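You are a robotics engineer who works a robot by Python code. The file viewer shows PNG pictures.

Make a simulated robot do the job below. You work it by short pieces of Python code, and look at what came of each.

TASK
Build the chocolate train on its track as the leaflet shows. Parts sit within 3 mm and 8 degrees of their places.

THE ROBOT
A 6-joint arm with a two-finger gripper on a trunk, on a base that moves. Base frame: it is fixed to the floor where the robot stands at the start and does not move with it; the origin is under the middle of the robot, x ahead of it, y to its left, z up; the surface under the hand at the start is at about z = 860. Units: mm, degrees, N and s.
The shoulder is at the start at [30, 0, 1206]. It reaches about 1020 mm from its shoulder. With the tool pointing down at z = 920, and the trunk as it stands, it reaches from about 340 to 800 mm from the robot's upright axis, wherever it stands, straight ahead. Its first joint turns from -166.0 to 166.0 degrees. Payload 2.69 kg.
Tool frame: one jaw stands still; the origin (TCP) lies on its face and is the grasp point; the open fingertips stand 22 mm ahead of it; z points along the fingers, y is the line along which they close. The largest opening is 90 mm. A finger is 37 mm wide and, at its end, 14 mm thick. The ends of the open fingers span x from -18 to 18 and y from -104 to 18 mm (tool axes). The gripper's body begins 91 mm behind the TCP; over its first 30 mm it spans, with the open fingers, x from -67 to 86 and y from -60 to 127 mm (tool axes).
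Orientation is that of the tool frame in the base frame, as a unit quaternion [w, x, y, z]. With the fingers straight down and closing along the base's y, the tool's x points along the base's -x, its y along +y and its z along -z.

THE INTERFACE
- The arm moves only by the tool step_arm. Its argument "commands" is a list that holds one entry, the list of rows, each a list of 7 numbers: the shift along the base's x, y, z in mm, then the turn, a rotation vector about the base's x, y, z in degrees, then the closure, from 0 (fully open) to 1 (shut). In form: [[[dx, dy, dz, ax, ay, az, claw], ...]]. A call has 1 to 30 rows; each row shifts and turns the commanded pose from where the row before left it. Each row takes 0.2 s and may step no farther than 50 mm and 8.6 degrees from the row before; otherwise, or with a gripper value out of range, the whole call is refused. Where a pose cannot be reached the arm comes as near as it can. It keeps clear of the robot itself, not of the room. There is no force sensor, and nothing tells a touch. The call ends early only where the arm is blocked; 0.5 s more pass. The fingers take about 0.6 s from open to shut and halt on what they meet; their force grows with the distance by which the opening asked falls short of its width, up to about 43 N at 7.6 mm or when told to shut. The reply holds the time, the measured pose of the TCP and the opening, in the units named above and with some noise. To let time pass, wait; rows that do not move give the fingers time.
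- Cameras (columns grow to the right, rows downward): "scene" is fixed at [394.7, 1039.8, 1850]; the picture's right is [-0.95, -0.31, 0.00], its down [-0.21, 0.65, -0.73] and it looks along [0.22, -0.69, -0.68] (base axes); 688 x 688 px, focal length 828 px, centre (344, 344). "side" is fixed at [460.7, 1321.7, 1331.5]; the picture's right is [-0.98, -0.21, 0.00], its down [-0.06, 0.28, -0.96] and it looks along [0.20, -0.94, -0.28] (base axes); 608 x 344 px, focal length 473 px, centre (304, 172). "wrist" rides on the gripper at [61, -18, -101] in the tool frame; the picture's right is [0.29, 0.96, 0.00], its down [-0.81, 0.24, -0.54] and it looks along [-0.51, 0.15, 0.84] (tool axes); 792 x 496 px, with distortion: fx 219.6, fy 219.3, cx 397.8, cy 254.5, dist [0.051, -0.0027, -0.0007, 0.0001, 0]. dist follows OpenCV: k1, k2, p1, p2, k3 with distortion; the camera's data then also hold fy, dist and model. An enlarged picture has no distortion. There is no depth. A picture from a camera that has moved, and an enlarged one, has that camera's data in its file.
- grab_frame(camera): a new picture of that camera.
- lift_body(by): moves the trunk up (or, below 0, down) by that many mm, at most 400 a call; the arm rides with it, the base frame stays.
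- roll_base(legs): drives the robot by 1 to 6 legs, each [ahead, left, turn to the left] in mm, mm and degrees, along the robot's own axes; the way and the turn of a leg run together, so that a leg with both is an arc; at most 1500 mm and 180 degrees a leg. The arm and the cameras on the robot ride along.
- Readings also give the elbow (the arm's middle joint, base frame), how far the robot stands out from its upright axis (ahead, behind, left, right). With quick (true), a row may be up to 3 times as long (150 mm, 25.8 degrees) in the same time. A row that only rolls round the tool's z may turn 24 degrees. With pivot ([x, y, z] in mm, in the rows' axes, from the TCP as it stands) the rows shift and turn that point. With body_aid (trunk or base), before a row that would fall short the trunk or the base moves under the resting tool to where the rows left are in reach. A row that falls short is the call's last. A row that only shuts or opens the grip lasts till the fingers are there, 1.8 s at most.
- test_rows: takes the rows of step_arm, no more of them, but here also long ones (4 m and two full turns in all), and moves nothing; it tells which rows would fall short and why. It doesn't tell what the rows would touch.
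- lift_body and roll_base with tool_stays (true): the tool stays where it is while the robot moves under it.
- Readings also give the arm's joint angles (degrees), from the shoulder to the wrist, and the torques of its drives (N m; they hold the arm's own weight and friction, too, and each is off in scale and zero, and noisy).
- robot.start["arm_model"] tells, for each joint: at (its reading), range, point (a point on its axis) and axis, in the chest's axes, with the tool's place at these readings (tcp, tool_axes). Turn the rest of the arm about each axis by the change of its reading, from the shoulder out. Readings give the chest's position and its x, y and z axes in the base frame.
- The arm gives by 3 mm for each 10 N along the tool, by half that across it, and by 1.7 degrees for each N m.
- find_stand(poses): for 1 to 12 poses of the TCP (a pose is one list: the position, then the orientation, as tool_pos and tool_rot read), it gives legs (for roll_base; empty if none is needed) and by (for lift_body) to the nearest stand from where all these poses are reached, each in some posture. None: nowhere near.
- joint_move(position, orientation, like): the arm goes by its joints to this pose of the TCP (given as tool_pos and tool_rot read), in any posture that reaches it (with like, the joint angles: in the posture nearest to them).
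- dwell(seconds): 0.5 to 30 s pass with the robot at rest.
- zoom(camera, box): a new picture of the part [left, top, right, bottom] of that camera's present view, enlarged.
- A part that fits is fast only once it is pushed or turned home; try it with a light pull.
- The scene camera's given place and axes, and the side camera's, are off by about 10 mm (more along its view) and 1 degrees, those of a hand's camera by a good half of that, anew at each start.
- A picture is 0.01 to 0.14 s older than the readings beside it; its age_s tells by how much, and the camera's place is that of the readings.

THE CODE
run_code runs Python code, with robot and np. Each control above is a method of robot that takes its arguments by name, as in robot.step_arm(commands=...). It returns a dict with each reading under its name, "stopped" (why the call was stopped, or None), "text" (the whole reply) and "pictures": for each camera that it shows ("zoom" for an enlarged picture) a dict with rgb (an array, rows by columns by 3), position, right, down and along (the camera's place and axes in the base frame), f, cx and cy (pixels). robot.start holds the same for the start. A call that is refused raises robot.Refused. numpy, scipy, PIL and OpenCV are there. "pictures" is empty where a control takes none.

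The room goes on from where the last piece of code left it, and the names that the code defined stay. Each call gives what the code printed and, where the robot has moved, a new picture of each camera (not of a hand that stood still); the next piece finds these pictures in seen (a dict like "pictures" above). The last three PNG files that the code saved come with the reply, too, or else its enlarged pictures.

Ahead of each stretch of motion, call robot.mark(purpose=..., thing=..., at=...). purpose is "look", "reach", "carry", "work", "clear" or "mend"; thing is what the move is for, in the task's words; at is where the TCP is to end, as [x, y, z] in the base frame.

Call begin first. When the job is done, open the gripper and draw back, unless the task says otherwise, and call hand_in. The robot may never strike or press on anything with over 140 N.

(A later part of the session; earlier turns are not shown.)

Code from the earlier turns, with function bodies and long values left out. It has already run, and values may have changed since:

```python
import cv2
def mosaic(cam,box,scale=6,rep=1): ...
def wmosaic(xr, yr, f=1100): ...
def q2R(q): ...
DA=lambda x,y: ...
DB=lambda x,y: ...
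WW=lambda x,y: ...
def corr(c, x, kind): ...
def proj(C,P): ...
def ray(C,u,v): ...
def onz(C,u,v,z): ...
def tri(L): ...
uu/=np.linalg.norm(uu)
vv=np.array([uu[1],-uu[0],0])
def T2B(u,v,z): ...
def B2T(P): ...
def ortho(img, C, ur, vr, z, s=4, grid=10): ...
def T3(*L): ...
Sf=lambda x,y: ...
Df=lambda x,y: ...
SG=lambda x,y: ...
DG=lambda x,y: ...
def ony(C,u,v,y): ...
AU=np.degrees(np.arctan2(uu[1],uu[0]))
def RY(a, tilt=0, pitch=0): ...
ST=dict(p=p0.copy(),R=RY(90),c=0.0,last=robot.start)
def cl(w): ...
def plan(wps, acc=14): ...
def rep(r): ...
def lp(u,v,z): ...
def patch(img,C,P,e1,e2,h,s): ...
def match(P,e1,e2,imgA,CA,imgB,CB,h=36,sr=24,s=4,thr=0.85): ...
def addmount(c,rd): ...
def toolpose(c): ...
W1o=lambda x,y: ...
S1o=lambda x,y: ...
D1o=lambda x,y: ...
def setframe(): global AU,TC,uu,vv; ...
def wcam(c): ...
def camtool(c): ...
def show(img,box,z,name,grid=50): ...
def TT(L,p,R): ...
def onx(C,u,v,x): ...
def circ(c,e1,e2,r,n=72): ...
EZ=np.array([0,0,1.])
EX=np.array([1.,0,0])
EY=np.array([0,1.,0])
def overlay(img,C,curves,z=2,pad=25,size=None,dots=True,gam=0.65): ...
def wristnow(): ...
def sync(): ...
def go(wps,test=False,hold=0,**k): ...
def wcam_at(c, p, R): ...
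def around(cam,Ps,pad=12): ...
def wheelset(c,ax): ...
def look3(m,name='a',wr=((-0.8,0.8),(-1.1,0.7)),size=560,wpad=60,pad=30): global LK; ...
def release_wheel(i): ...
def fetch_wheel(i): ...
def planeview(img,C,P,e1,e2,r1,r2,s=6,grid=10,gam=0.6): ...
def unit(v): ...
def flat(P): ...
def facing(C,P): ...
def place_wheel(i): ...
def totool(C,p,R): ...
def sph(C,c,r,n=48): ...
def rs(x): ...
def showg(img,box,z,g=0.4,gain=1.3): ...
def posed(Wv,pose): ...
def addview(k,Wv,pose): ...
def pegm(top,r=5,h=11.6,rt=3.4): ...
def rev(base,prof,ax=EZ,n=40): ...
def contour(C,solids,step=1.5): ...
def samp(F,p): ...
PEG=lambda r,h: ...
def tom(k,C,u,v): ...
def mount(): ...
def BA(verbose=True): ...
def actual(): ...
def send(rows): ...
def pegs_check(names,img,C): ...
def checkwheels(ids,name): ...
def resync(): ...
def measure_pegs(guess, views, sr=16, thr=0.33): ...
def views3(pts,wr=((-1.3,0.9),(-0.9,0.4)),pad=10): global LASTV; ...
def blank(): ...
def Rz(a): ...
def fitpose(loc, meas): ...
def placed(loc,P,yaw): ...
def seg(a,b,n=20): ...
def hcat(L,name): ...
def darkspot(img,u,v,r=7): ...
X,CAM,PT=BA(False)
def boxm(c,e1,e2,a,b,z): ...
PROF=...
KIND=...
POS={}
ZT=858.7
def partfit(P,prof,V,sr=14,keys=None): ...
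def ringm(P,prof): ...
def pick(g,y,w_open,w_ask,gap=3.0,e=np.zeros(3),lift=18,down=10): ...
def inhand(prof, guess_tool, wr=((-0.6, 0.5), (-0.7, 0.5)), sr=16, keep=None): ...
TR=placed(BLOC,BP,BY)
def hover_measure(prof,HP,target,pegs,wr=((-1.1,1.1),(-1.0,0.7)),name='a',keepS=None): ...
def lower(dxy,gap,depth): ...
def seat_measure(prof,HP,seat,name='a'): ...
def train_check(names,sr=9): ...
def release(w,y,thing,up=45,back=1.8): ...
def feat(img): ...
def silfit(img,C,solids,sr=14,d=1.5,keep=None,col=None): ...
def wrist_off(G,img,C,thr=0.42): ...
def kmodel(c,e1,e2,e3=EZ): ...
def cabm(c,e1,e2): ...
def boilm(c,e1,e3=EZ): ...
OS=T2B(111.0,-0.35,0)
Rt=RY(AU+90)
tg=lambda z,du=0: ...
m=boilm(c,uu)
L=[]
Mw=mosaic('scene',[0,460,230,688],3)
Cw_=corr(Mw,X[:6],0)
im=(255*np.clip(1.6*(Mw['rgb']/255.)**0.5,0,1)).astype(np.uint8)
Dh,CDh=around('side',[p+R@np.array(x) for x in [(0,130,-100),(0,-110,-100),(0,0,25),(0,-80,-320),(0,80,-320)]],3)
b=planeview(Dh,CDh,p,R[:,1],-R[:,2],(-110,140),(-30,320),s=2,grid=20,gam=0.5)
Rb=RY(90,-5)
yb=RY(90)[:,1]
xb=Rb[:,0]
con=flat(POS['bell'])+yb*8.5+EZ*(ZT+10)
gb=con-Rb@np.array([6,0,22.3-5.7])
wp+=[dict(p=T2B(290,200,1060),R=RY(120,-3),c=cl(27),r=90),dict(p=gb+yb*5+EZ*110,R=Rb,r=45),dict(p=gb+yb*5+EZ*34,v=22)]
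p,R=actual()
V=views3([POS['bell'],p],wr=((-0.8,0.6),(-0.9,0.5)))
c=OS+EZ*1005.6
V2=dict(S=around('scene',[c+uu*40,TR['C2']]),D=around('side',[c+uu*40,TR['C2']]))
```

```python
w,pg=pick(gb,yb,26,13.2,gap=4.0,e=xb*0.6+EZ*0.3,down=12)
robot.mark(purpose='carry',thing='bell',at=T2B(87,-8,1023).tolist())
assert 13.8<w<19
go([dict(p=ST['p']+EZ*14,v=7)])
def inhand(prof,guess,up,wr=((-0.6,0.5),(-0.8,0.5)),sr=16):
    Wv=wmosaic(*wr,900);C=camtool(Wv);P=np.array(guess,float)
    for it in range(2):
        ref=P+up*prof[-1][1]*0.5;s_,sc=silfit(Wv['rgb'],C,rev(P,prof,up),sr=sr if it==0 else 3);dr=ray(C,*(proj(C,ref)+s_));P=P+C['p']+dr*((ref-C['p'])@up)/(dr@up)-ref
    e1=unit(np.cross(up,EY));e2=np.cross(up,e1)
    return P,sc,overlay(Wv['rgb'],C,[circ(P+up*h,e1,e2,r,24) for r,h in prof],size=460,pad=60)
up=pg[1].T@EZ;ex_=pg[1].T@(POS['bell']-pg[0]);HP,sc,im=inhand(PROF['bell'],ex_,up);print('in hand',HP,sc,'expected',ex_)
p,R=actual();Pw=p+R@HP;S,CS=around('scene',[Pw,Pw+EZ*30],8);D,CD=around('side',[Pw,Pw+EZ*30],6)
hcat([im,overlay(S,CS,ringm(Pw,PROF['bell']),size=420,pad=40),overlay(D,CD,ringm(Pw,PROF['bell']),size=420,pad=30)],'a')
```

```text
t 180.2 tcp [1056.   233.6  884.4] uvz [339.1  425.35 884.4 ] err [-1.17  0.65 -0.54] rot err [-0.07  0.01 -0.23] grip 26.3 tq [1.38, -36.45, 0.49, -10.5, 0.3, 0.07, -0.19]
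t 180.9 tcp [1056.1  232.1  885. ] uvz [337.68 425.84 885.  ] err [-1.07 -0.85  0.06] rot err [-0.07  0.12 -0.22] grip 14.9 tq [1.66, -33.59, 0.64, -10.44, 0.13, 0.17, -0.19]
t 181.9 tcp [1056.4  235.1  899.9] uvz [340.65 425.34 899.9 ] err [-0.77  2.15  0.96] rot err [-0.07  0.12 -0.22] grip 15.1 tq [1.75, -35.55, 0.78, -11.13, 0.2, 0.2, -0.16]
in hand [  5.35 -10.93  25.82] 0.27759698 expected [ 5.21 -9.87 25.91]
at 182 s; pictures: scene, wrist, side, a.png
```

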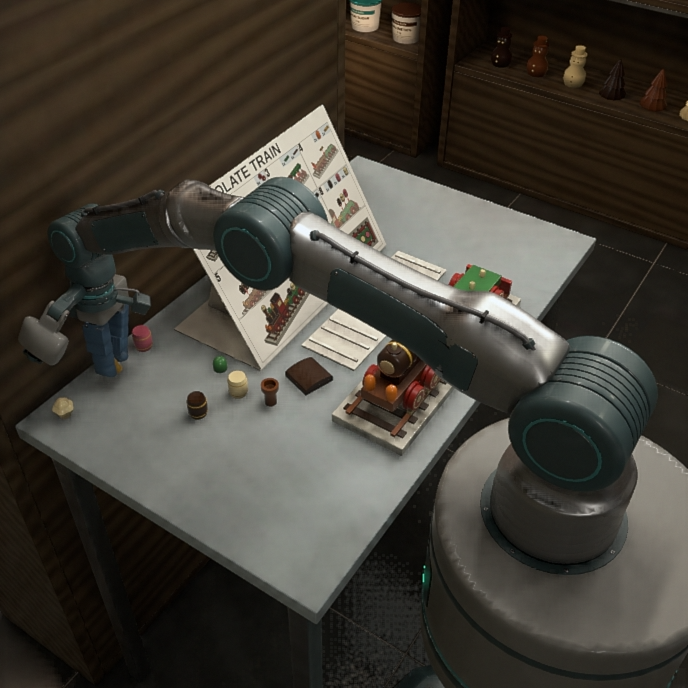

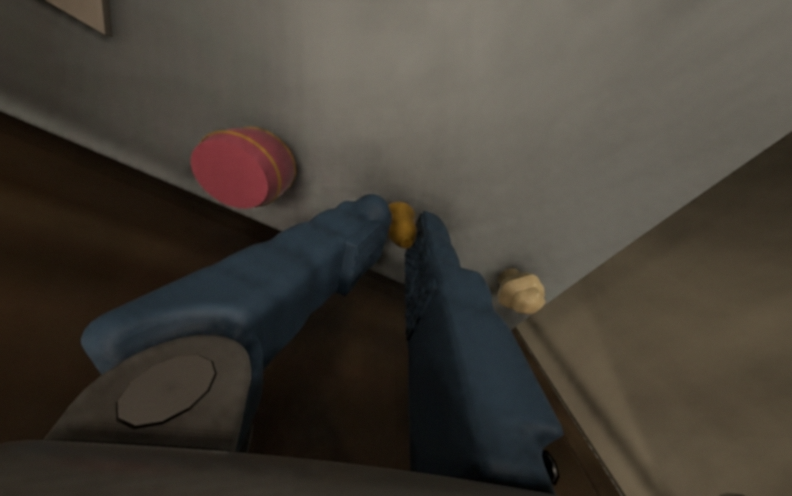

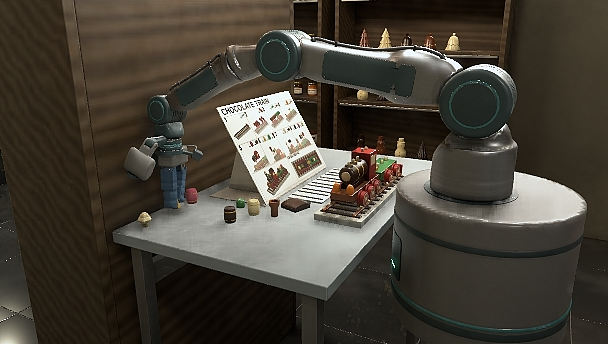

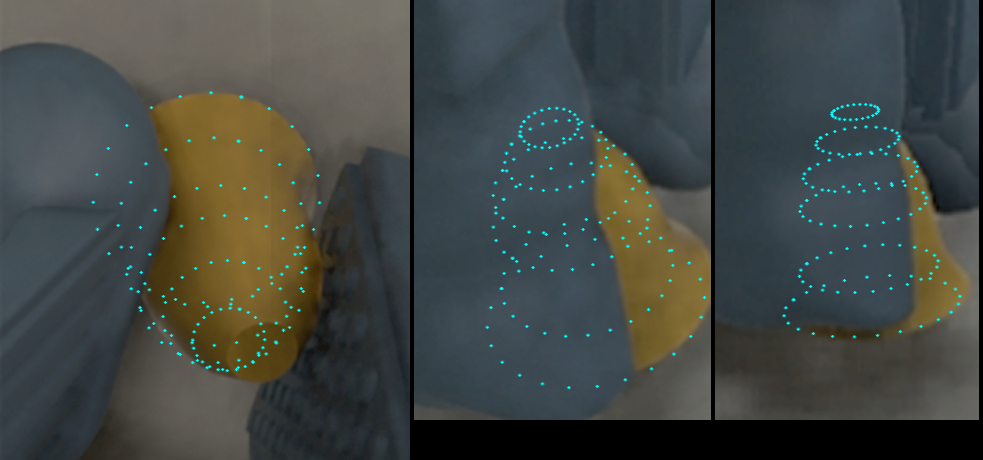

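```python
from scipy.optimize import minimize
def maskfit(views,objfn,solids,x0,step,prior=None,show_=True):
    D_=[]
    for img,C in views:
        q=proj(C,np.vstack(solids(np.array(x0))));l,t=np.maximum(q.min(0)-28,0).astype(int);r,b=np.minimum(q.max(0)+28,[img.shape[1],img.shape[0]]).astype(int)
        im=cv2.GaussianBlur(img[t:b,l:r].astype(np.float32),(0,0),0.7);o=objfn(im).astype(np.float32)
        blue=((im[...,2]>im[...,0]*1.12+2)).astype(np.uint8);blue=cv2.dilate(blue,np.ones((5,5),np.uint8))
        C2=dict(C);C2['cx']-=l;C2['cy']-=t;D_.append((o,(1-blue)*(1-o),C2,img[t:b,l:r],1.0/max(1,(q.max(0)-q.min(0)).prod())))
    def rend(C,sh,x,k=3):
        m=np.zeros((sh[0]*k,sh[1]*k),np.uint8)
        for s in solids(x): cv2.fillConvexPoly(m,cv2.convexHull(np.round(((proj(C,s)+0.5)*k-0.5)*16).astype(np.int32)),255,cv2.LINE_8,4)
        return cv2.resize(m,(sh[1],sh[0]),interpolation=cv2.INTER_AREA)/255.
    def cost(x):
        c=0
        for o,bg,C,_,w in D_: m=rend(C,o.shape,x);c+=w*((o*(1-m)).sum()+(bg*m).sum()+0.03*m.sum())
        return c+(prior(x) if prior else 0)
    x=np.array(x0,float)
    for s in (1,0.4):
        x=minimize(cost,x,method='Nelder-Mead',options=dict(initial_simplex=np.vstack([x,x+np.diag(step)*s]),xatol=0.03,fatol=1e-5,maxfev=500)).x
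    ims=[]
    for o,bg,C,im,w in D_:
        z=400/im.shape[0];I=(255*(cv2.resize(im,None,fx=z,fy=z,interpolation=cv2.INTER_CUBIC)/255.)**0.65).astype(np.uint8)
        for (u,v) in contour(C,solids(x))[0][::2]: cv2.circle(I,(int((u+0.5)*z),int((v+0.5)*z)),1,(0,255,255),-1)
        ims.append(I)
    return x,cost(x),ims
yellow=lambda im:(im[...,0]>im[...,2]*1.9+8)&(im[...,1]>im[...,0]*0.55)&(im[...,1]<im[...,0]*0.92)
def axis_of(x): return unit([np.tan(np.radians(x[3])),np.tan(np.radians(x[4])),-1])
def toolviews(Pt,h,wr=((-0.6,0.5),(-0.8,0.5))):
    p,R=actual();Wv=wmosaic(*wr,900);Pw=p+R@Pt;S,CS=around('scene',[Pw,Pw+EZ*h],10);D,CD=around('side',[Pw,Pw+EZ*h],9)
    return [(Wv['rgb'],camtool(Wv)),(S,totool(CS,p,R)),(D,totool(CD,p,R))]
TV=toolviews(HP,28)
x,cst,ims=maskfit(TV,yellow,lambda x:rev(x[:3],PROF['bell'],axis_of(x)),[*HP,0,10],[1,1,1,3,3]);print(x,cst)
x1,cst,ims1=maskfit(TV[:1],yellow,lambda x:rev(x[:3],PROF['bell'],axis_of(x)),x,[1,1,1,3,3],prior=lambda x:0.003*(x[2]-25.5)**2);print(x1,cst)
hcat(ims+ims1,'a')
```

```text
[  5.95 -11.66  24.42   1.21  12.77] 0.13069216744124848
[  5.51 -11.37  25.79  -1.23  13.04] 0.04598544769853752
at 182 s; pictures: a.png
```

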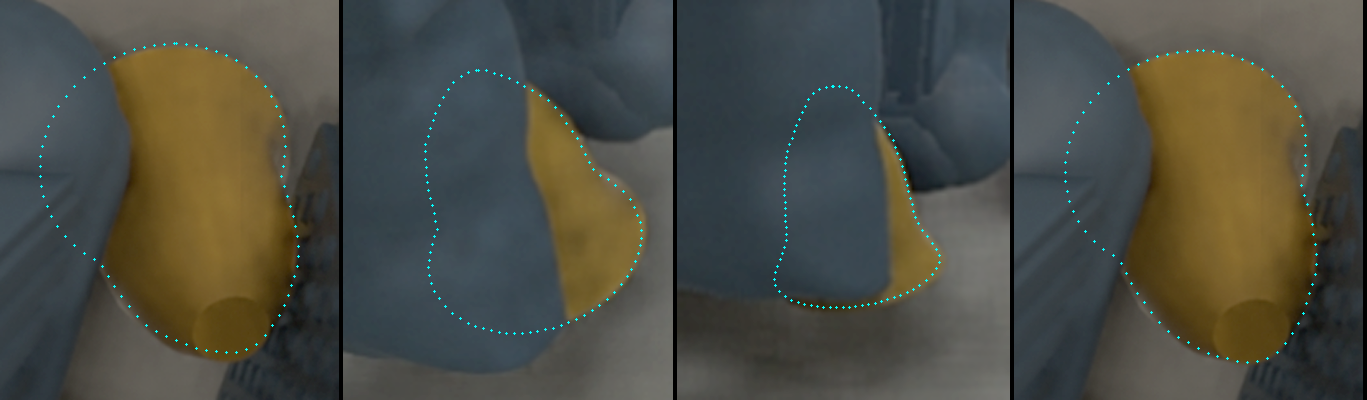

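```python
HP=np.array([5.7,-11.5,25.0]);Rt=RY(AU+90,-13);print(Rt@axis_of([0,0,0,0,13]))
for n,u in(('O1',140.3),('O2',110.3),('O3',80.3)): TR[n]=T2B(u,1.2,1005.2)
tg=TR['O3']-Rt@HP+vv*0.6
wp=[dict(p=ST['p']+EZ*50-vv*15,r=30,v=18),dict(p=T2B(250,190,1010),R=RY(125,-9),r=100,v=32),dict(p=tg+EZ*36+vv*25+uu*12,R=Rt,r=25,v=32),dict(p=tg+EZ*30,r=12,v=14),dict(p=tg+EZ*9,v=9)]
print(len(plan(wp,acc=7)));go(wp,acc=7)
p,R=actual();Pw=p+R@HP
V=dict(S=around('scene',[Pw+EZ*30,TR['O1']-EZ*12,TR['O3']],9),D=around('side',[Pw+EZ*30,TR['O1']-EZ*12,TR['O3']],9))
mp_=measure_pegs({n:TR[n] for n in('O1','O2','O3')},V,sr=7,thr=0.45)
Wv=wmosaic((-0.6,0.5),(-0.8,0.5),900)
def wax(x): return unit([np.tan(np.radians(x[3])),np.tan(np.radians(x[4])),1])
xw,cst,ims1=maskfit([(Wv['rgb'],camtool(Wv))],yellow,lambda x:rev(x[:3],PROF['bell'],axis_of(x)),x1,[1,1,1,3,3],prior=lambda x:0.003*(x[2]-25.5)**2);print('in hand',xw,cst)
print('by reading',B2T(Pw))
m=ringm(Pw,PROF['bell'])
hcat([ims1[0],overlay(*V['S'],m+[circ(TR['O3'],EX,EY,2.4,10)],size=520,pad=70),overlay(*V['D'],m+[circ(TR['O3'],EX,EY,2.4,10)],size=520,pad=40)],'a')
```

```text
[ 0. -0.  1.]
25
t 187.2 tcp [ 575.1  104.7 1042.5] uvz [  87.41   -4.22 1042.5 ] err [-0.05  1.48  1.35] rot err [ 0.04  0.11 -0.19] grip 15.1 tq [2.29, -19.99, 0.52, -7.57, -0.1, 0.39, -0.25]
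O1  S[-0.2, 0.2]0.77 D[-0.2, -0.0]0.69 -> [ 140.41    1.22 1005.22] res 0.1
O2  S[-0.0, 0.4]0.82 D[-0.0, -0.0]0.77 -> [ 110.48    1.11 1005.25] res 0.1
O3  S[-0.4, 0.4]0.32 D[-0.0, -0.6]0.68
in hand [  5.91 -11.46  25.57  -1.76  13.15] 0.07170406755466877
by reading [  81.94    1.26 1015.36]
at 187 s; pictures: scene, wrist, side, a.png
```

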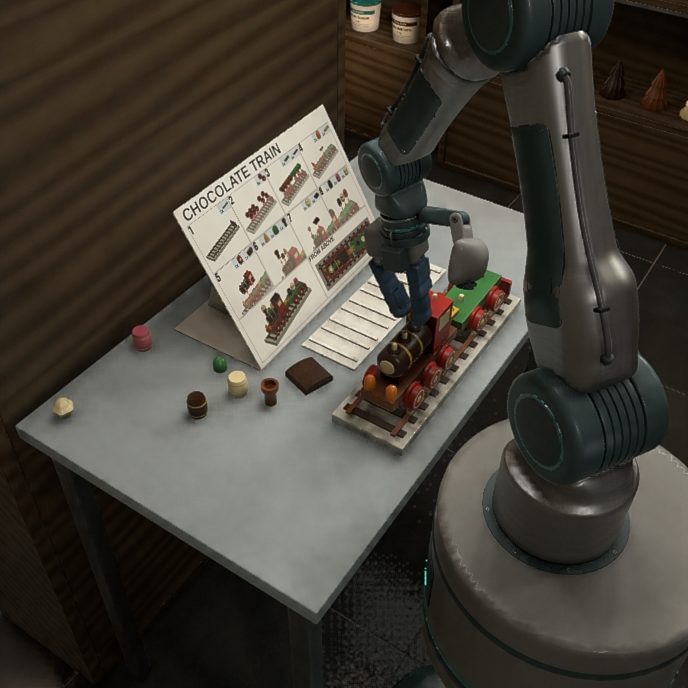

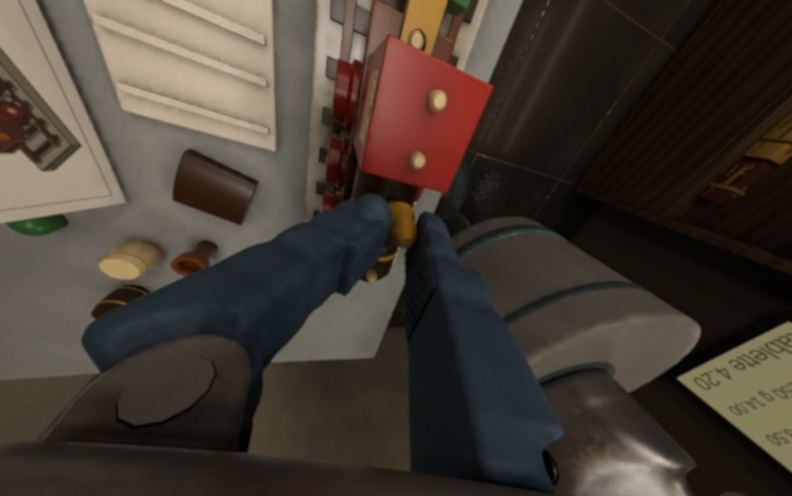

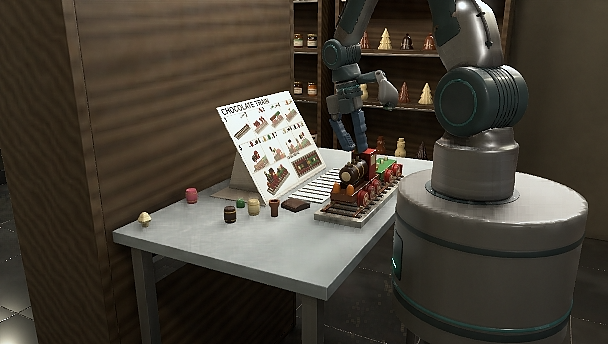

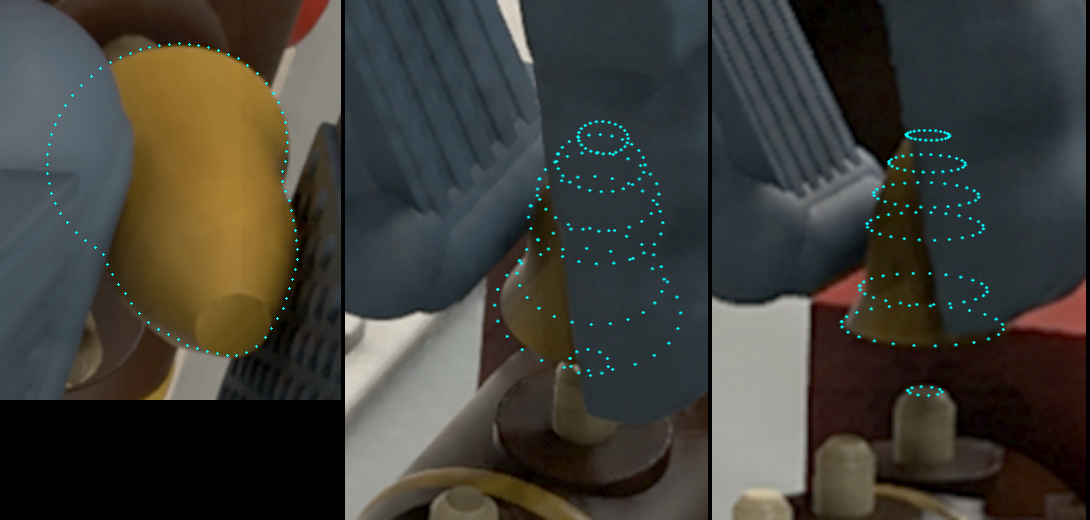

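```python
print({k:(np.round(v,2) if k!='last' else None) for k,v in ST.items()})
print(HP, np.round(Rt,3))
print({k:np.round(B2T(v),1) for k,v in TR.items()})
print({k:np.round(B2T(v),1) for k,v in POS.items()})
print(PROF)
print(KIND)
```

```text
{'p': array([ 575.15,  103.22, 1041.15]), 'R': array([[-0.26, -0.94, -0.22],
       [-0.96,  0.26,  0.06],
       [-0.  ,  0.22, -0.97]]), 'c': np.float64(0.85), 'last': None}
[  5.7 -11.5  25. ] [[-0.27 -0.94 -0.22]
 [-0.96  0.26  0.06]
 [ 0.    0.23 -0.97]]
{'B1': array([ -9.7,  -0.2, 944.7]), 'B2': array([ 20.3,  -0.3, 944.8]), 'B3': array([ 46.3,  -0.3, 944.8]), 'B4': array([ 85.2,  -0.3, 944.8]), 'B5': array([135.1,  -0.3, 944.8]), 'B6': array([177. ,  18.8, 942. ]), 'B7': array([177.1, -19.5, 942. ]), 'G1': array([-168.3,   -0.9,  944.8]), 'G2': array([-127.3,   -0.9,  944.8]), 'G3': array([-86.3,  -0.9, 944.8]), 'G4': array([-45.2,  -0.9, 944.8]), 'C1': array([  45.5,   -0.1, 1018.5]), 'C2': array([  19.7,   -0.2, 1018.7]), 'O1': array([ 140.3,    1.2, 1005.2]), 'O2': array([ 110.3,    1.2, 1005.2]), 'O3': array([  80.3,    1.2, 1005.2])}
{'lampA': array([337.8, 308.9, 858.7]), 'lampB': array([264.9,  91.1, 858.7]), 'dome': array([219.1, 288.9, 858.7]), 'bell': array([329.8, 422.3, 858.7]), 'chim': array([233.8, 171. , 858.7]), 'smoke': array([438.8, 425.4, 858.7]), 'dark': array([318.5, 252.1, 858.7]), 'white': array([246.7, 227.3, 858.7]), 'pink': array([252. , 433.5, 858.7])}
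{'lamp': [(8.3, 0), (8.3, 16.0), (6.0, 21.0), (2.0, 24.6)], 'dome': [(11.7, 0), (11.7, 14), (9.8, 20), (5.5, 24), (0.5, 25.3)], 'bell': [(11.3, -0.3), (8.9, 5), (8.1, 14), (7.3, 18.5), (5.3, 23), (3.0, 27)], 'chim': [(9.7, 0), (9.7, 25), (14.3, 33), (14.3, 42.3)], 'barrel': [(13.3, 0), (15.6, 8), (15.9, 19.5), (15.6, 31), (13.3, 39)], 'smoke': [(8.5, 0), (8.5, 11), (13.5, 13), (15, 21), (10.5, 27), (9.5, 32), (4.5, 37.5)]}
{'lampA': 'lamp', 'lampB': 'lamp', 'dome': 'dome', 'bell': 'bell', 'chim': 'chim', 'smoke': 'smoke', 'dark': 'barrel', 'white': 'barrel', 'pink': 'barrel'}
at 187 s; pictures: none, as the robot has not moved
```

```python
Pw,Pa,Pf=hover_measure(PROF['bell'],HP,TR['O3'],['O1','O2'])
```

```text
O1 [1.25 0.54] 0.64; O2 [1.21 0.31] 0.19; S [ 2.2 -1.8] 0.15; D [ 1.  -0.4] 0.36; 
part-target: reading [ 1.64  0.06 10.16] wrist [ 0.39 -0.48 10.16] fixed [ 0.71 -0.05 10.15]
at 187 s; pictures: a.png
```

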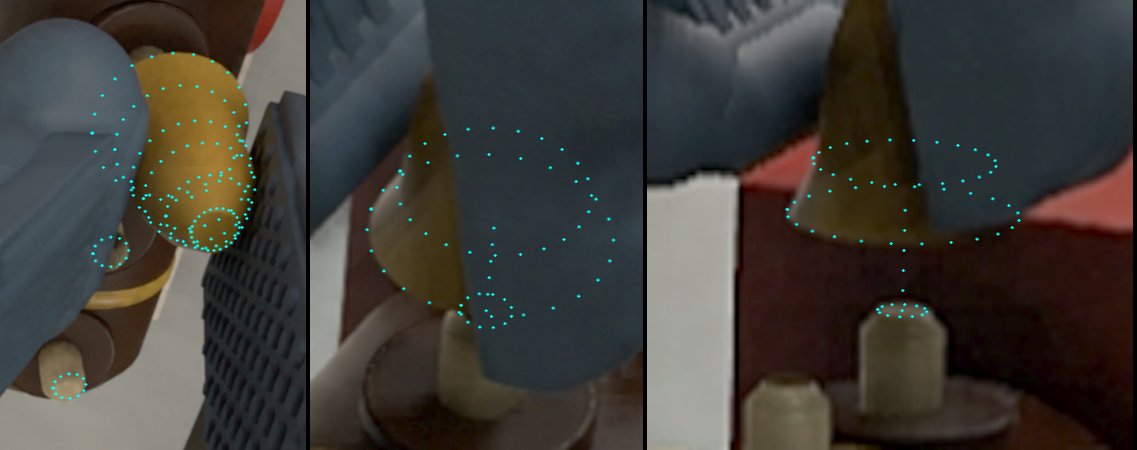

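```python
seat=TR['O3']-EZ*9.6
robot.mark(purpose='carry',thing='bell',at=(ST['p']-uu*0.5-EZ*19.7).tolist())
lower(-uu*0.5+vv*0.15,10.1,9.6)
print(ST['last']['grip_width'],ST['last']['stopped'])
Pf=seat_measure(PROF['bell'],HP,seat)
```

```text
t 188.6 tcp [ 573.9  103.  1022.5] uvz [  85.46   -4.93 1022.5 ] err [-1.26  0.3   1.05] rot err [ 0.04  0.11 -0.19] grip 15.1 tq [2.37, -21.21, 0.72, -6.73, -0.11, 0.29, -0.26]
15.1 None
[0.4 5.4] 0.16; [ 0.8 -2.8] 0.32; part-seat: reading [-0.55 -0.33 -0.42] fixed [ 3.83 -2.53  2.12]
at 189 s; pictures: scene, wrist, side, a.png
```

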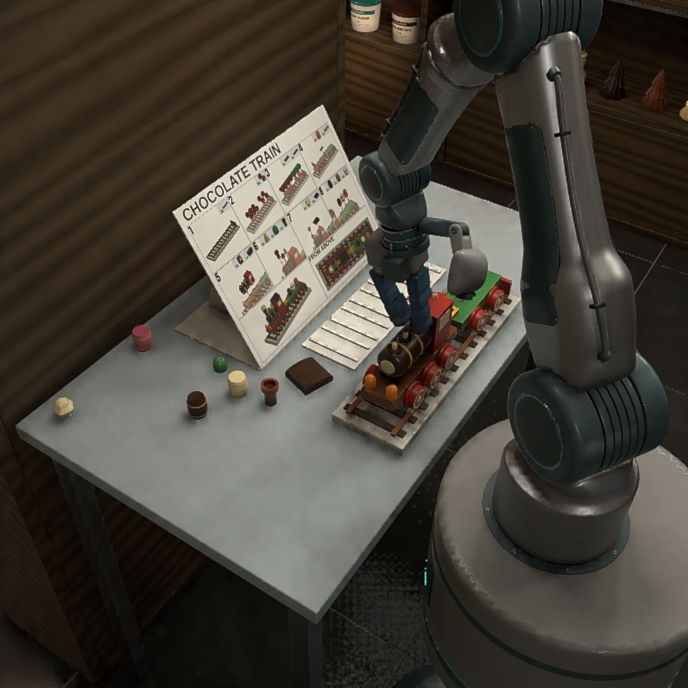

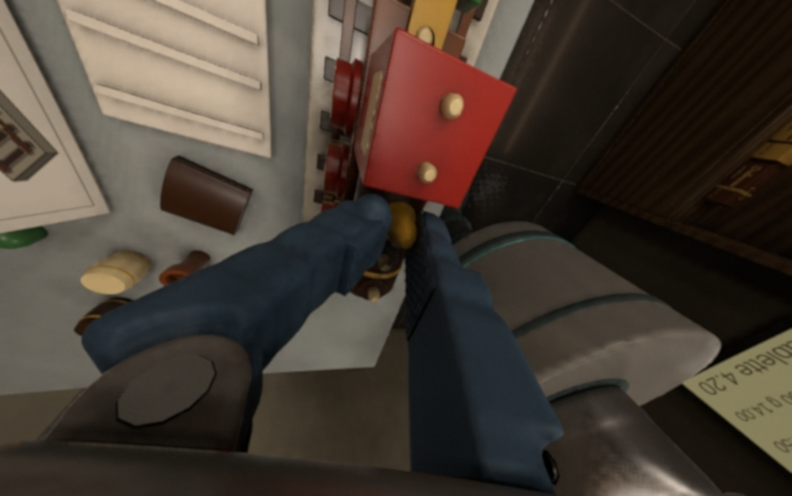

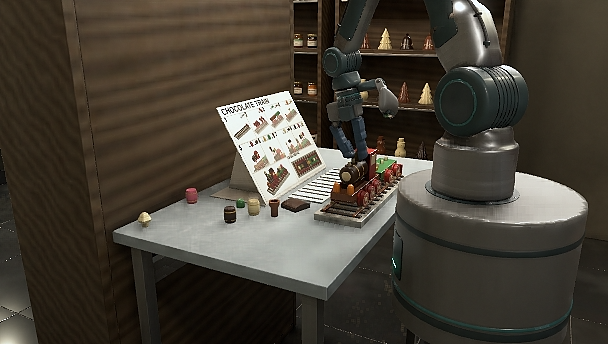

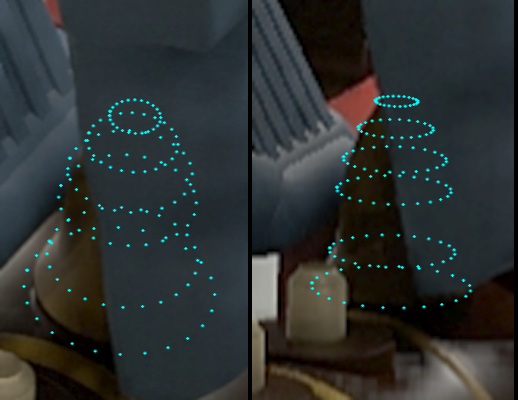

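```python
V=views3([seat-EZ*5,seat+EZ*25,TR['O2'],TR['O1']],wr=((-0.6,0.5),(-0.8,0.7)),pad=8)
m=[circ(seat,EX,EY,10.5,16),circ(TR['O2']-EZ*9.6,EX,EY,10.5,16),circ(TR['O2'],EX,EY,2.4,8),circ(TR['O1']-EZ*9.6,EX,EY,10.5,16),circ(TR['O1'],EX,EY,2.4,8)]
hcat([overlay(*V['S'],m,size=640,pad=45,gam=0.45),overlay(*V['D'],m,size=520,pad=40,gam=0.45)],'a')
print(inhand(PROF['bell'],HP,actual()[1].T@EZ)[:2])
```

```text
(array([  5.8, -11.5,  25. ]), np.float32(0.40887043))
at 189 s; pictures: a.png
```

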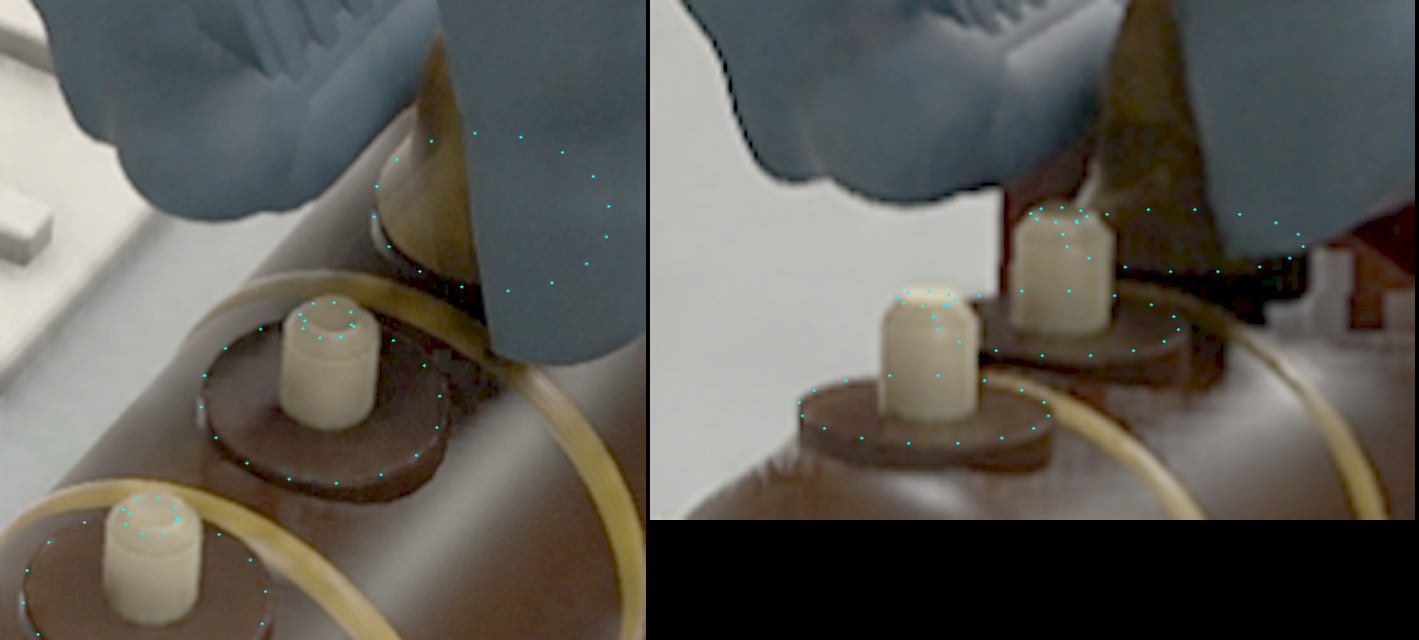

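```python
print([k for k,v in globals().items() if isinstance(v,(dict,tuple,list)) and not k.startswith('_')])
p,R=actual()
S=around('scene',[T2B(190,228,ZT),T2B(190,380,1124),T2B(260,450,ZT),T2B(150,380,1124),T2B(260,220,ZT)],14)
D=around('side',[T2B(190,228,ZT),T2B(190,380,1124),T2B(260,450,ZT),T2B(150,380,1124),T2B(260,220,ZT)],14)
print(S[0].shape,D[0].shape)
SL,DL=S,D
m=[seg(T2B(190,228,ZT),T2B(190,380,1124),30)]+ringm(POS['dome'],PROF['dome'])+ringm(POS['pink'],PROF['barrel'])
hcat([overlay(*S,m,size=900,pad=90,gam=0.7),overlay(*D,m,size=900,pad=70,gam=0.7)],'a')
```

```text
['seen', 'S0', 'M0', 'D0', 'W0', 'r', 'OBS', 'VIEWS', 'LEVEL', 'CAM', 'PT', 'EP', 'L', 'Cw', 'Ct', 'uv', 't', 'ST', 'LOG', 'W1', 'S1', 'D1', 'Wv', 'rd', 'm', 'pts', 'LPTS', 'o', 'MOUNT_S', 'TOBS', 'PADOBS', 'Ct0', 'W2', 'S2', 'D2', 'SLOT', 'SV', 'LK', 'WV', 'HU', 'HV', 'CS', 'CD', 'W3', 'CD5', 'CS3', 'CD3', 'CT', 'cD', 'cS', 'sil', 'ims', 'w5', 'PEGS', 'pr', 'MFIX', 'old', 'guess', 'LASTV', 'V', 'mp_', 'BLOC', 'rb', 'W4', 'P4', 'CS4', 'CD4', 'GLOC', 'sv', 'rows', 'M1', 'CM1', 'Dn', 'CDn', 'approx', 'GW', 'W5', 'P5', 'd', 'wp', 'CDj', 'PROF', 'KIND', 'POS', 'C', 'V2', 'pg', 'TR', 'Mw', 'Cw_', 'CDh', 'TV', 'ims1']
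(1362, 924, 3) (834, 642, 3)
at 189 s; pictures: a.png
```

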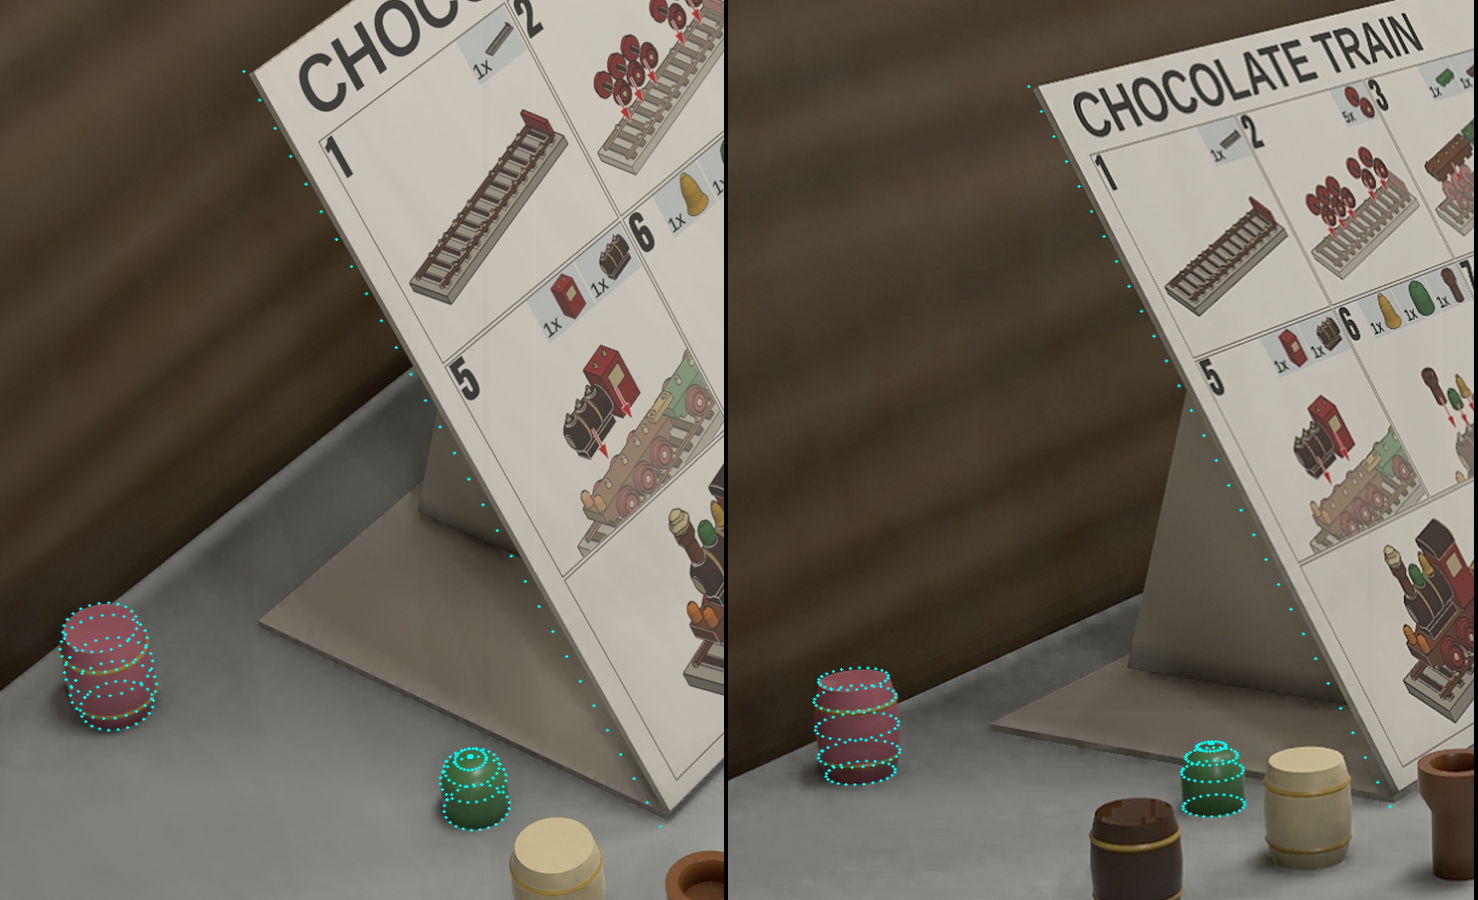

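```python
def ovinv(img,C,curves,pad,size):
    A=np.vstack([proj(C,c) for c in curves]);l,t=np.maximum(A.min(0)-pad,0).astype(int);r,b=np.minimum(A.max(0)+pad,[img.shape[1],img.shape[0]]).astype(int)
    z=min(size/(b-t),size*1.6/(r-l));return lambda x,y:((x+0.5)/z-0.5+l,(y+0.5)/z-0.5+t)
fS=ovinv(*SL,m,90,900);fD=ovinv(*DL,m,70,900)
LF={}
for n,a,b in [('top',(256,72),(1039-728,86)),('bot',(671,811),(1399-728,793)),('basecorner',(259,622),(990-728,726)),('gusset',(419,511),(1128-728,666))]:
    L=[(SL[1],*fS(*a)),(DL[1],*fD(*b))];P=tri(L);LF[n]=P;print(n,B2T(P),[np.round(proj(C,P)-[u,v],1) for C,u,v in L])
p,R=actual()
box=lambda x0,x1,y0,y1,z0,z1:np.array([[x,y,z] for x in(x0,x1) for y in (y0,y1) for z in (z0,z1)],float)
Pb=p+box(-70,90,-70,130,-290,25)@R.T
S=around('scene',Pb,2);D=around('side',Pb,2)
GH=(S,D,p,R)
hcat([planeview(*S,p,R[:,1],-R[:,2],(-130,170),(-40,300),s=2.6,grid=20,gam=0.5),planeview(*D,p,R[:,1],-R[:,2],(-130,170),(-40,300),s=2.6,grid=20,gam=0.5)],'a')
print(R.T@unit(p-S[1]['p']),R.T@unit(p-D[1]['p']))
for k in ['S0','S1','S2','D1','D2','SV','M0','D0']:
    v=globals()[k];print(k,type(v),list(v.keys()) if isinstance(v,dict) else len(v))
```

```text
top [ 188.04  376.42 1123.92] [array([-0.3, -0.1]), array([0.2, 0. ])]
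bot [184.69 226.91 862.52] [array([-0.2, -0. ]), array([0.1, 0. ])]
basecorner [189.26 419.15 860.3 ] [array([0.6, 0.1]), array([-0.4, -0.1])]
gusset [108.02 409.15 862.91] [array([-0.2, -0.1]), array([0.1, 0. ])]
[ 0.68 -0.48  0.56] [ 0.91 -0.39  0.16]
S0 <class 'dict'> ['scene', 'wrist', 'side']
S1 <class 'dict'> ['rgb', 'position', 'right', 'down', 'along', 'f', 'cx', 'cy']
S2 <class 'dict'> ['rgb', 'position', 'right', 'down', 'along', 'f', 'cx', 'cy']
D1 <class 'dict'> ['rgb', 'position', 'right', 'down', 'along', 'f', 'cx', 'cy']
D2 <class 'dict'> ['rgb', 'position', 'right', 'down', 'along', 'f', 'cx', 'cy']
SV <class 'list'> 5
M0 <class 'dict'> ['rgb', 'position', 'right', 'down', 'along', 'f', 'cx', 'cy']
D0 <class 'dict'> ['rgb', 'position', 'right', 'down', 'along', 'f', 'cx', 'cy']
at 189 s; pictures: a.png
```

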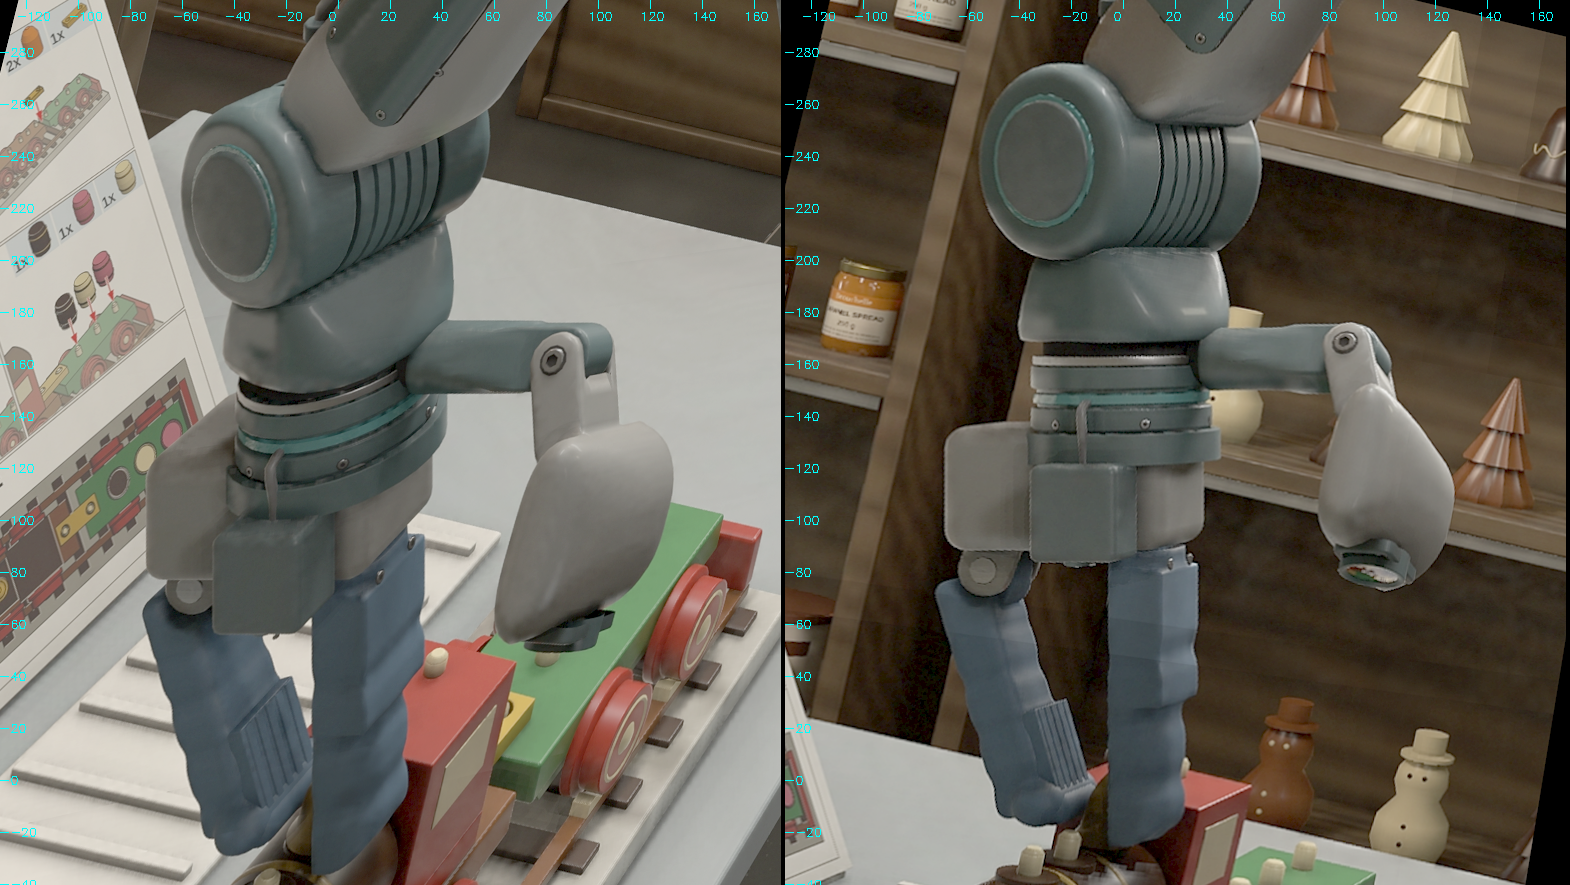

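```python
def boxpts(x0,x1,y0,y1,h0,h1,s=7):
    g=lambda a,b:np.linspace(a,b,max(2,int(abs(b-a)/s)+2))
    A=np.stack(np.meshgrid(g(x0,x1),g(y0,y1),g(h0,h1),indexing='ij'),-1);m=np.ones(A.shape[:3],bool);m[1:-1,1:-1,1:-1]=False;A=A[m];A[:,2]*=-1;return A
def cylpts(r,h0,h1,s=9):
    return np.vstack([circ(np.array([0,0,-h]),EX,EY,r,int(2*np.pi*r/s)) for h in np.linspace(h0,h1,int((h1-h0)/s)+2)])
def handpts(w):
    # w: opening. moving jaw: hinge (y-45.5,h81); nose centre at y=-(w+8.5)
    nose=np.array([-(w+8.5),-10.0]);hinge=np.array([-45.5,81.]);d=unit(nose-hinge);n=np.array([d[1],-d[0]]);n=n if n[0]<0 else -n
    J=[]
    for t in np.linspace(0,1,14):
        c=hinge+(nose-hinge)*t
        for o in np.linspace(-10,25,6):
            for x in np.linspace(-20.5,20.5,6): q=c+n*o+d*(8.5 if t==1 and o<5 else 0);J.append([x,q[0],-q[1]])
    parts=dict(fix=np.vstack([boxpts(-18.5,18.5,0,18,-22.3,-5,5),boxpts(-18.5,18.5,0,26,-5,88)]),mov=np.array(J),body=np.vstack([boxpts(-24,24,-62,28,85,137),boxpts(-46,-20,-18,18,90,131),cylpts(39,120,170),cylpts(43,170,205),cylpts(57,205,280)]),
      dummy=np.vstack([boxpts(-67,20,80,127,75,150),boxpts(-25,20,30,110,145,175)]),cam=boxpts(20,88,-45,10,92,150))
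    return parts
lb,lt=B2T(LF['bot']),B2T(LF['top']);le=unit((lt-lb)[1:]);ln=np.array([-le[1],le[0]]);ll=np.linalg.norm((lt-lb)[1:])
def toT(P): 
    O=T2B(0,0,0);return np.c_[(P-O)@uu,(P-O)@vv,P[:,2]]
def d_leaf(Q):
    s=(Q[:,1:]-lb[1:])@le;n=(Q[:,1:]-lb[1:])@ln   # n>0: in front/above
    du=np.maximum(Q[:,0]-(lb[0]+(lt[0]-lb[0])*np.clip(s/ll,0,1)),0);ds=np.maximum(np.maximum(-s,s-ll),0)
    d=np.sqrt(du**2+ds**2+np.maximum(n,0)**2);return d   # all that lies under the leaflet counts as solid
def d_cyl(Q,c,r,h):
    dr=np.maximum(np.hypot(Q[:,0]-c[0],Q[:,1]-c[1])-r,0);return np.hypot(dr,np.maximum(Q[:,2]-c[2]-h,0))
LOOSE={'dome':(11.7,25.3),'chim':(14.3,42.3),'smoke':(15,37.5),'dark':(15.9,39),'white':(15.9,39),'pink':(15.9,39)}
def clear(p,R,w,skip=(),H=None):
    H=H or handpts(w);out={}
    for k,A in H.items():
        Q=toT(p+A@R.T);c={'leaf':d_leaf(Q).min(),'wall':(488-Q[:,1]).min()}
        for n,(r,h) in LOOSE.items():
            if n not in skip: c[n]=d_cyl(Q,B2T(POS[n]),r,h).min()
        n=min(c,key=c.get);out[k]=(round(float(c[n]),1),n)
    return out
def grasp_pose(P,R,r,xo,tipgap,w=None):
    # part base P, radius r at the fixed face; xo: axis offset along tool x at the nose height
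    y=unit(flat(R[:,1]));low=max((np.array([[x,0,22.3] for x in(-17,17)])@R.T)[:,2]*-1)
    zt=P[2]+tipgap+low;xh=unit(flat(R[:,0]));nose=R@np.array([xo,0,10.])
    p=flat(P)+y*r-xh*(nose@xh)+EZ*zt;p=p-y*((R@np.array([0,0,14.]))@y)
    return p
H=handpts(32);res=[]
for a in range(-30,330,10):
  for pit in range(-24,25,4):
    for til in (0,-4):
        R=RY(a,til,pit);p=grasp_pose(POS['dome'],R,11.7,0,0.7)+unit(flat(R[:,1]))*3
        c=clear(p,R,32,('dome',),H);k=min(c,key=lambda k:c[k][0]);res.append((c[k][0],a,pit,til,k,c[k][1]))
for pm in (0,4,8,12,16,20,24):
    print(pm,sorted([x for x in res if abs(x[2])==pm],reverse=True)[:4])
```

```text
0 [(0.0, 320, 0, 0, 'fix', 'leaf'), (0.0, 320, 0, -4, 'mov', 'white'), (0.0, 310, 0, 0, 'fix', 'leaf'), (0.0, 310, 0, -4, 'fix', 'leaf')]
4 [(0.0, 320, 4, 0, 'fix', 'leaf'), (0.0, 320, 4, -4, 'fix', 'leaf'), (0.0, 320, -4, 0, 'mov', 'white'), (0.0, 320, -4, -4, 'mov', 'white')]
8 [(1.0, 0, -8, 0, 'mov', 'leaf'), (1.0, 0, -8, -4, 'mov', 'leaf'), (0.0, 320, 8, 0, 'fix', 'leaf'), (0.0, 320, 8, -4, 'fix', 'leaf')]
12 [(1.1, 0, -12, 0, 'mov', 'leaf'), (1.1, 0, -12, -4, 'mov', 'leaf'), (0.0, 320, 12, 0, 'fix', 'leaf'), (0.0, 320, 12, -4, 'fix', 'leaf')]
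16 [(0.1, 0, -16, -4, 'mov', 'white'), (0.0, 320, 16, 0, 'fix', 'leaf'), (0.0, 320, 16, -4, 'fix', 'leaf'), (0.0, 320, -16, 0, 'mov', 'white')]
20 [(0.0, 320, 20, 0, 'fix', 'leaf'), (0.0, 320, 20, -4, 'fix', 'leaf'), (0.0, 320, -20, 0, 'dummy', 'leaf'), (0.0, 320, -20, -4, 'mov', 'white')]
24 [(0.3, 190, 24, 0, 'fix', 'leaf'), (0.0, 320, 24, 0, 'fix', 'leaf'), (0.0, 320, 24, -4, 'fix', 'leaf'), (0.0, 320, -24, 0, 'dummy', 'leaf')]
at 189 s; pictures: none, as the robot has not moved
```

```python
def handpts(w):
    nose=np.array([-(w+8.5),-9.0]);hinge=np.array([-45.5,81.]);d=unit(nose-hinge);n=np.array([d[1],-d[0]]);n=n if n[0]<0 else -n
    J=[]
    for t in np.linspace(0,1,16):
        c=hinge+(nose-hinge)*t
        for o in np.linspace(-8.5,17,6):
            for x in np.linspace(-20.5,20.5,7): q=c+n*o+d*((7.5 if -5<o<13 else 0) if t==1 else 0);J.append([x,q[0],-q[1]])
    parts=dict(fix=np.vstack([boxpts(-18.5,18.5,0,18,-22.3,-5,5),boxpts(-18.5,18.5,0,24,-5,88)]),mov=np.array(J),body=np.vstack([boxpts(-24,24,-60,26,85,137),boxpts(-46,-20,-18,18,90,131),cylpts(39,120,170),cylpts(43,170,205),cylpts(57,205,280)]),
      dummy=np.vstack([boxpts(-67,20,80,127,75,150),boxpts(-25,20,30,110,145,175)]),cam=boxpts(20,88,-45,10,92,150))
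    return parts
H=handpts(31)
for a in list(range(-30,60,10))+list(range(160,260,10)):
    row=[]
    for pit in (0,8,14,20,26):
        pit=pit*(-1 if a<100 else 1)
        R=RY(a,-2,pit);p=grasp_pose(POS['dome'],R,11.7,0,0.7)+unit(flat(R[:,1]))*3
        c=clear(p,R,31,('dome',),H);row.append(f"{pit}:"+','.join(f"{k[:3]}{c[k][0]:.0f}{c[k][1][0]}" for k in c if c[k][0]<15))
    print(a,np.round([-RY(a,0,14*(-1 if a<100 else 1))[:,2]@uu],2),' | '.join(row))
```

```text
-30 [0.23] 0:fix6l,mov6w,bod0l,dum0l | -8:fix6l,mov6w,bod0l,dum0l | -14:fix5l,mov7w,bod6l,dum0l | -20:fix5l,mov7w,dum0l | -26:fix4l,mov7w,dum0l
-20 [0.24] 0:fix12l,mov4w,bod0l,dum0l | -8:fix11l,mov3w,bod0l,dum0l | -14:fix10l,mov3w,bod10l,dum0l | -20:fix10l,mov3w,dum0l | -26:fix9l,mov4w,dum0l
-10 [0.24] 0:mov3w,bod0l,dum0l | -8:mov1w,bod2l,dum0l | -14:fix14l,mov0w,bod13l,dum0l | -20:fix14l,mov0w,dum7l | -26:fix13l,mov0w
0 [0.23] 0:mov2l,bod0l,dum0l | -8:mov4l,bod2l,dum4l | -14:mov2w,bod13l,dum14l | -20:mov0w | -26:mov0w
10 [0.22] 0:mov0l,bod0l,dum9l | -8:mov0l,bod1l | -14:mov0l,bod12l | -20:mov0l | -26:mov0l
20 [0.2] 0:mov0l,bod0l | -8:mov0l,bod3l | -14:mov0l,bod12l | -20:mov0l | -26:mov0l
30 [0.17] 0:mov0l,bod0l | -8:mov0l,bod6l | -14:mov0l,bod13l | -20:mov0l | -26:mov0l
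40 [0.14] 0:mov0l,bod0l | -8:mov0l,bod7l | -14:mov0l | -20:mov0l | -26:mov0l
50 [0.1] 0:mov0l,bod0l | -8:mov0l,bod3l | -14:mov0l,bod13l | -20:mov0l | -26:mov0l
160 [0.24] 0:fix10w,mov8l,bod4l,cam0l | 8:fix10w,mov10l,cam0l | 14:fix10w,mov9l,cam0l | 20:fix9w,mov9l,cam0l | 26:fix9w,mov9l,cam0l
170 [0.24] 0:fix9w,bod4l,cam0l | 8:fix8w,mov15l,cam0l | 14:fix7w,mov14l,cam0l | 20:fix6w,mov14l,cam0l | 26:fix5w,mov15l,cam0l
180 [0.23] 0:fix6l,bod1l,cam0l | 8:fix6l,cam0l | 14:fix5l,cam0l | 20:fix5l,cam0l | 26:fix3w,cam3l
190 [0.22] 0:fix1l,bod2l,cam0l | 8:fix2l,cam0l | 14:fix1l,cam0l | 20:fix0l,cam0l | 26:fix0l,cam5l
200 [0.2] 0:fix0l,bod1l,cam0l | 8:fix0l,cam0l | 14:fix0l,cam0l | 20:fix0l,cam0l | 26:fix0l,cam5l
210 [0.17] 0:fix0l,bod0l,cam0l | 8:fix0l,bod12l,cam0l | 14:fix0l,cam0l | 20:fix0l,cam0l | 26:fix0l,cam4l
220 [0.14] 0:fix0l,bod0l,cam0l | 8:fix0l,bod8l,cam0l | 14:fix0l,cam0l | 20:fix0l,cam0l | 26:fix0l,cam2l
230 [0.1] 0:fix0l,bod0l,dum12l,cam0l | 8:fix0l,bod3l,cam0l | 14:fix0l,bod13l,cam0l | 20:fix0l,cam0l | 26:fix0l,cam0l
240 [0.06] 0:fix0l,bod0l,dum0l,cam0l | 8:fix0l,bod0l,dum10l,cam0l | 14:fix0l,bod9l,cam0l | 20:fix0l,cam1l | 26:fix0l,cam4l
250 [0.02] 0:fix0l,bod0l,dum0l,cam4l | 8:fix0l,bod0l,dum0l,cam6l | 14:fix0l,bod4l,dum5l,cam7l | 20:fix0l,bod13l,dum13l,cam8l | 26:fix0l,mov14w,cam10l
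at 189 s; pictures: none, as the robot has not moved
```

```python
p0=np.array(robot.start['tool_pos']);R0=q2R(robot.start['tool_rot']);print(p0,R0)
ims=[]
for k,Xs in (('scene',X[:6]),('side',X[6:12])):
    M=robot.start['pictures'][k];C=corr(M,Xs,0);print(R0.T@unit(p0-C['p']))
    ims.append(planeview(M['rgb'],C,p0+R0[:,1]*100,R0[:,0],-R0[:,2],(-130,130),(-60,260),s=2.6,grid=20,gam=0.5))
hcat(ims,'a')
```

```text
[ 526.4   67.3 1131.8] [[-1.  0. -0.]
 [ 0.  1.  0.]
 [ 0.  0. -1.]]
[-0.11 -0.8   0.59]
[-0.05 -0.99  0.16]
at 189 s; pictures: a.png
```

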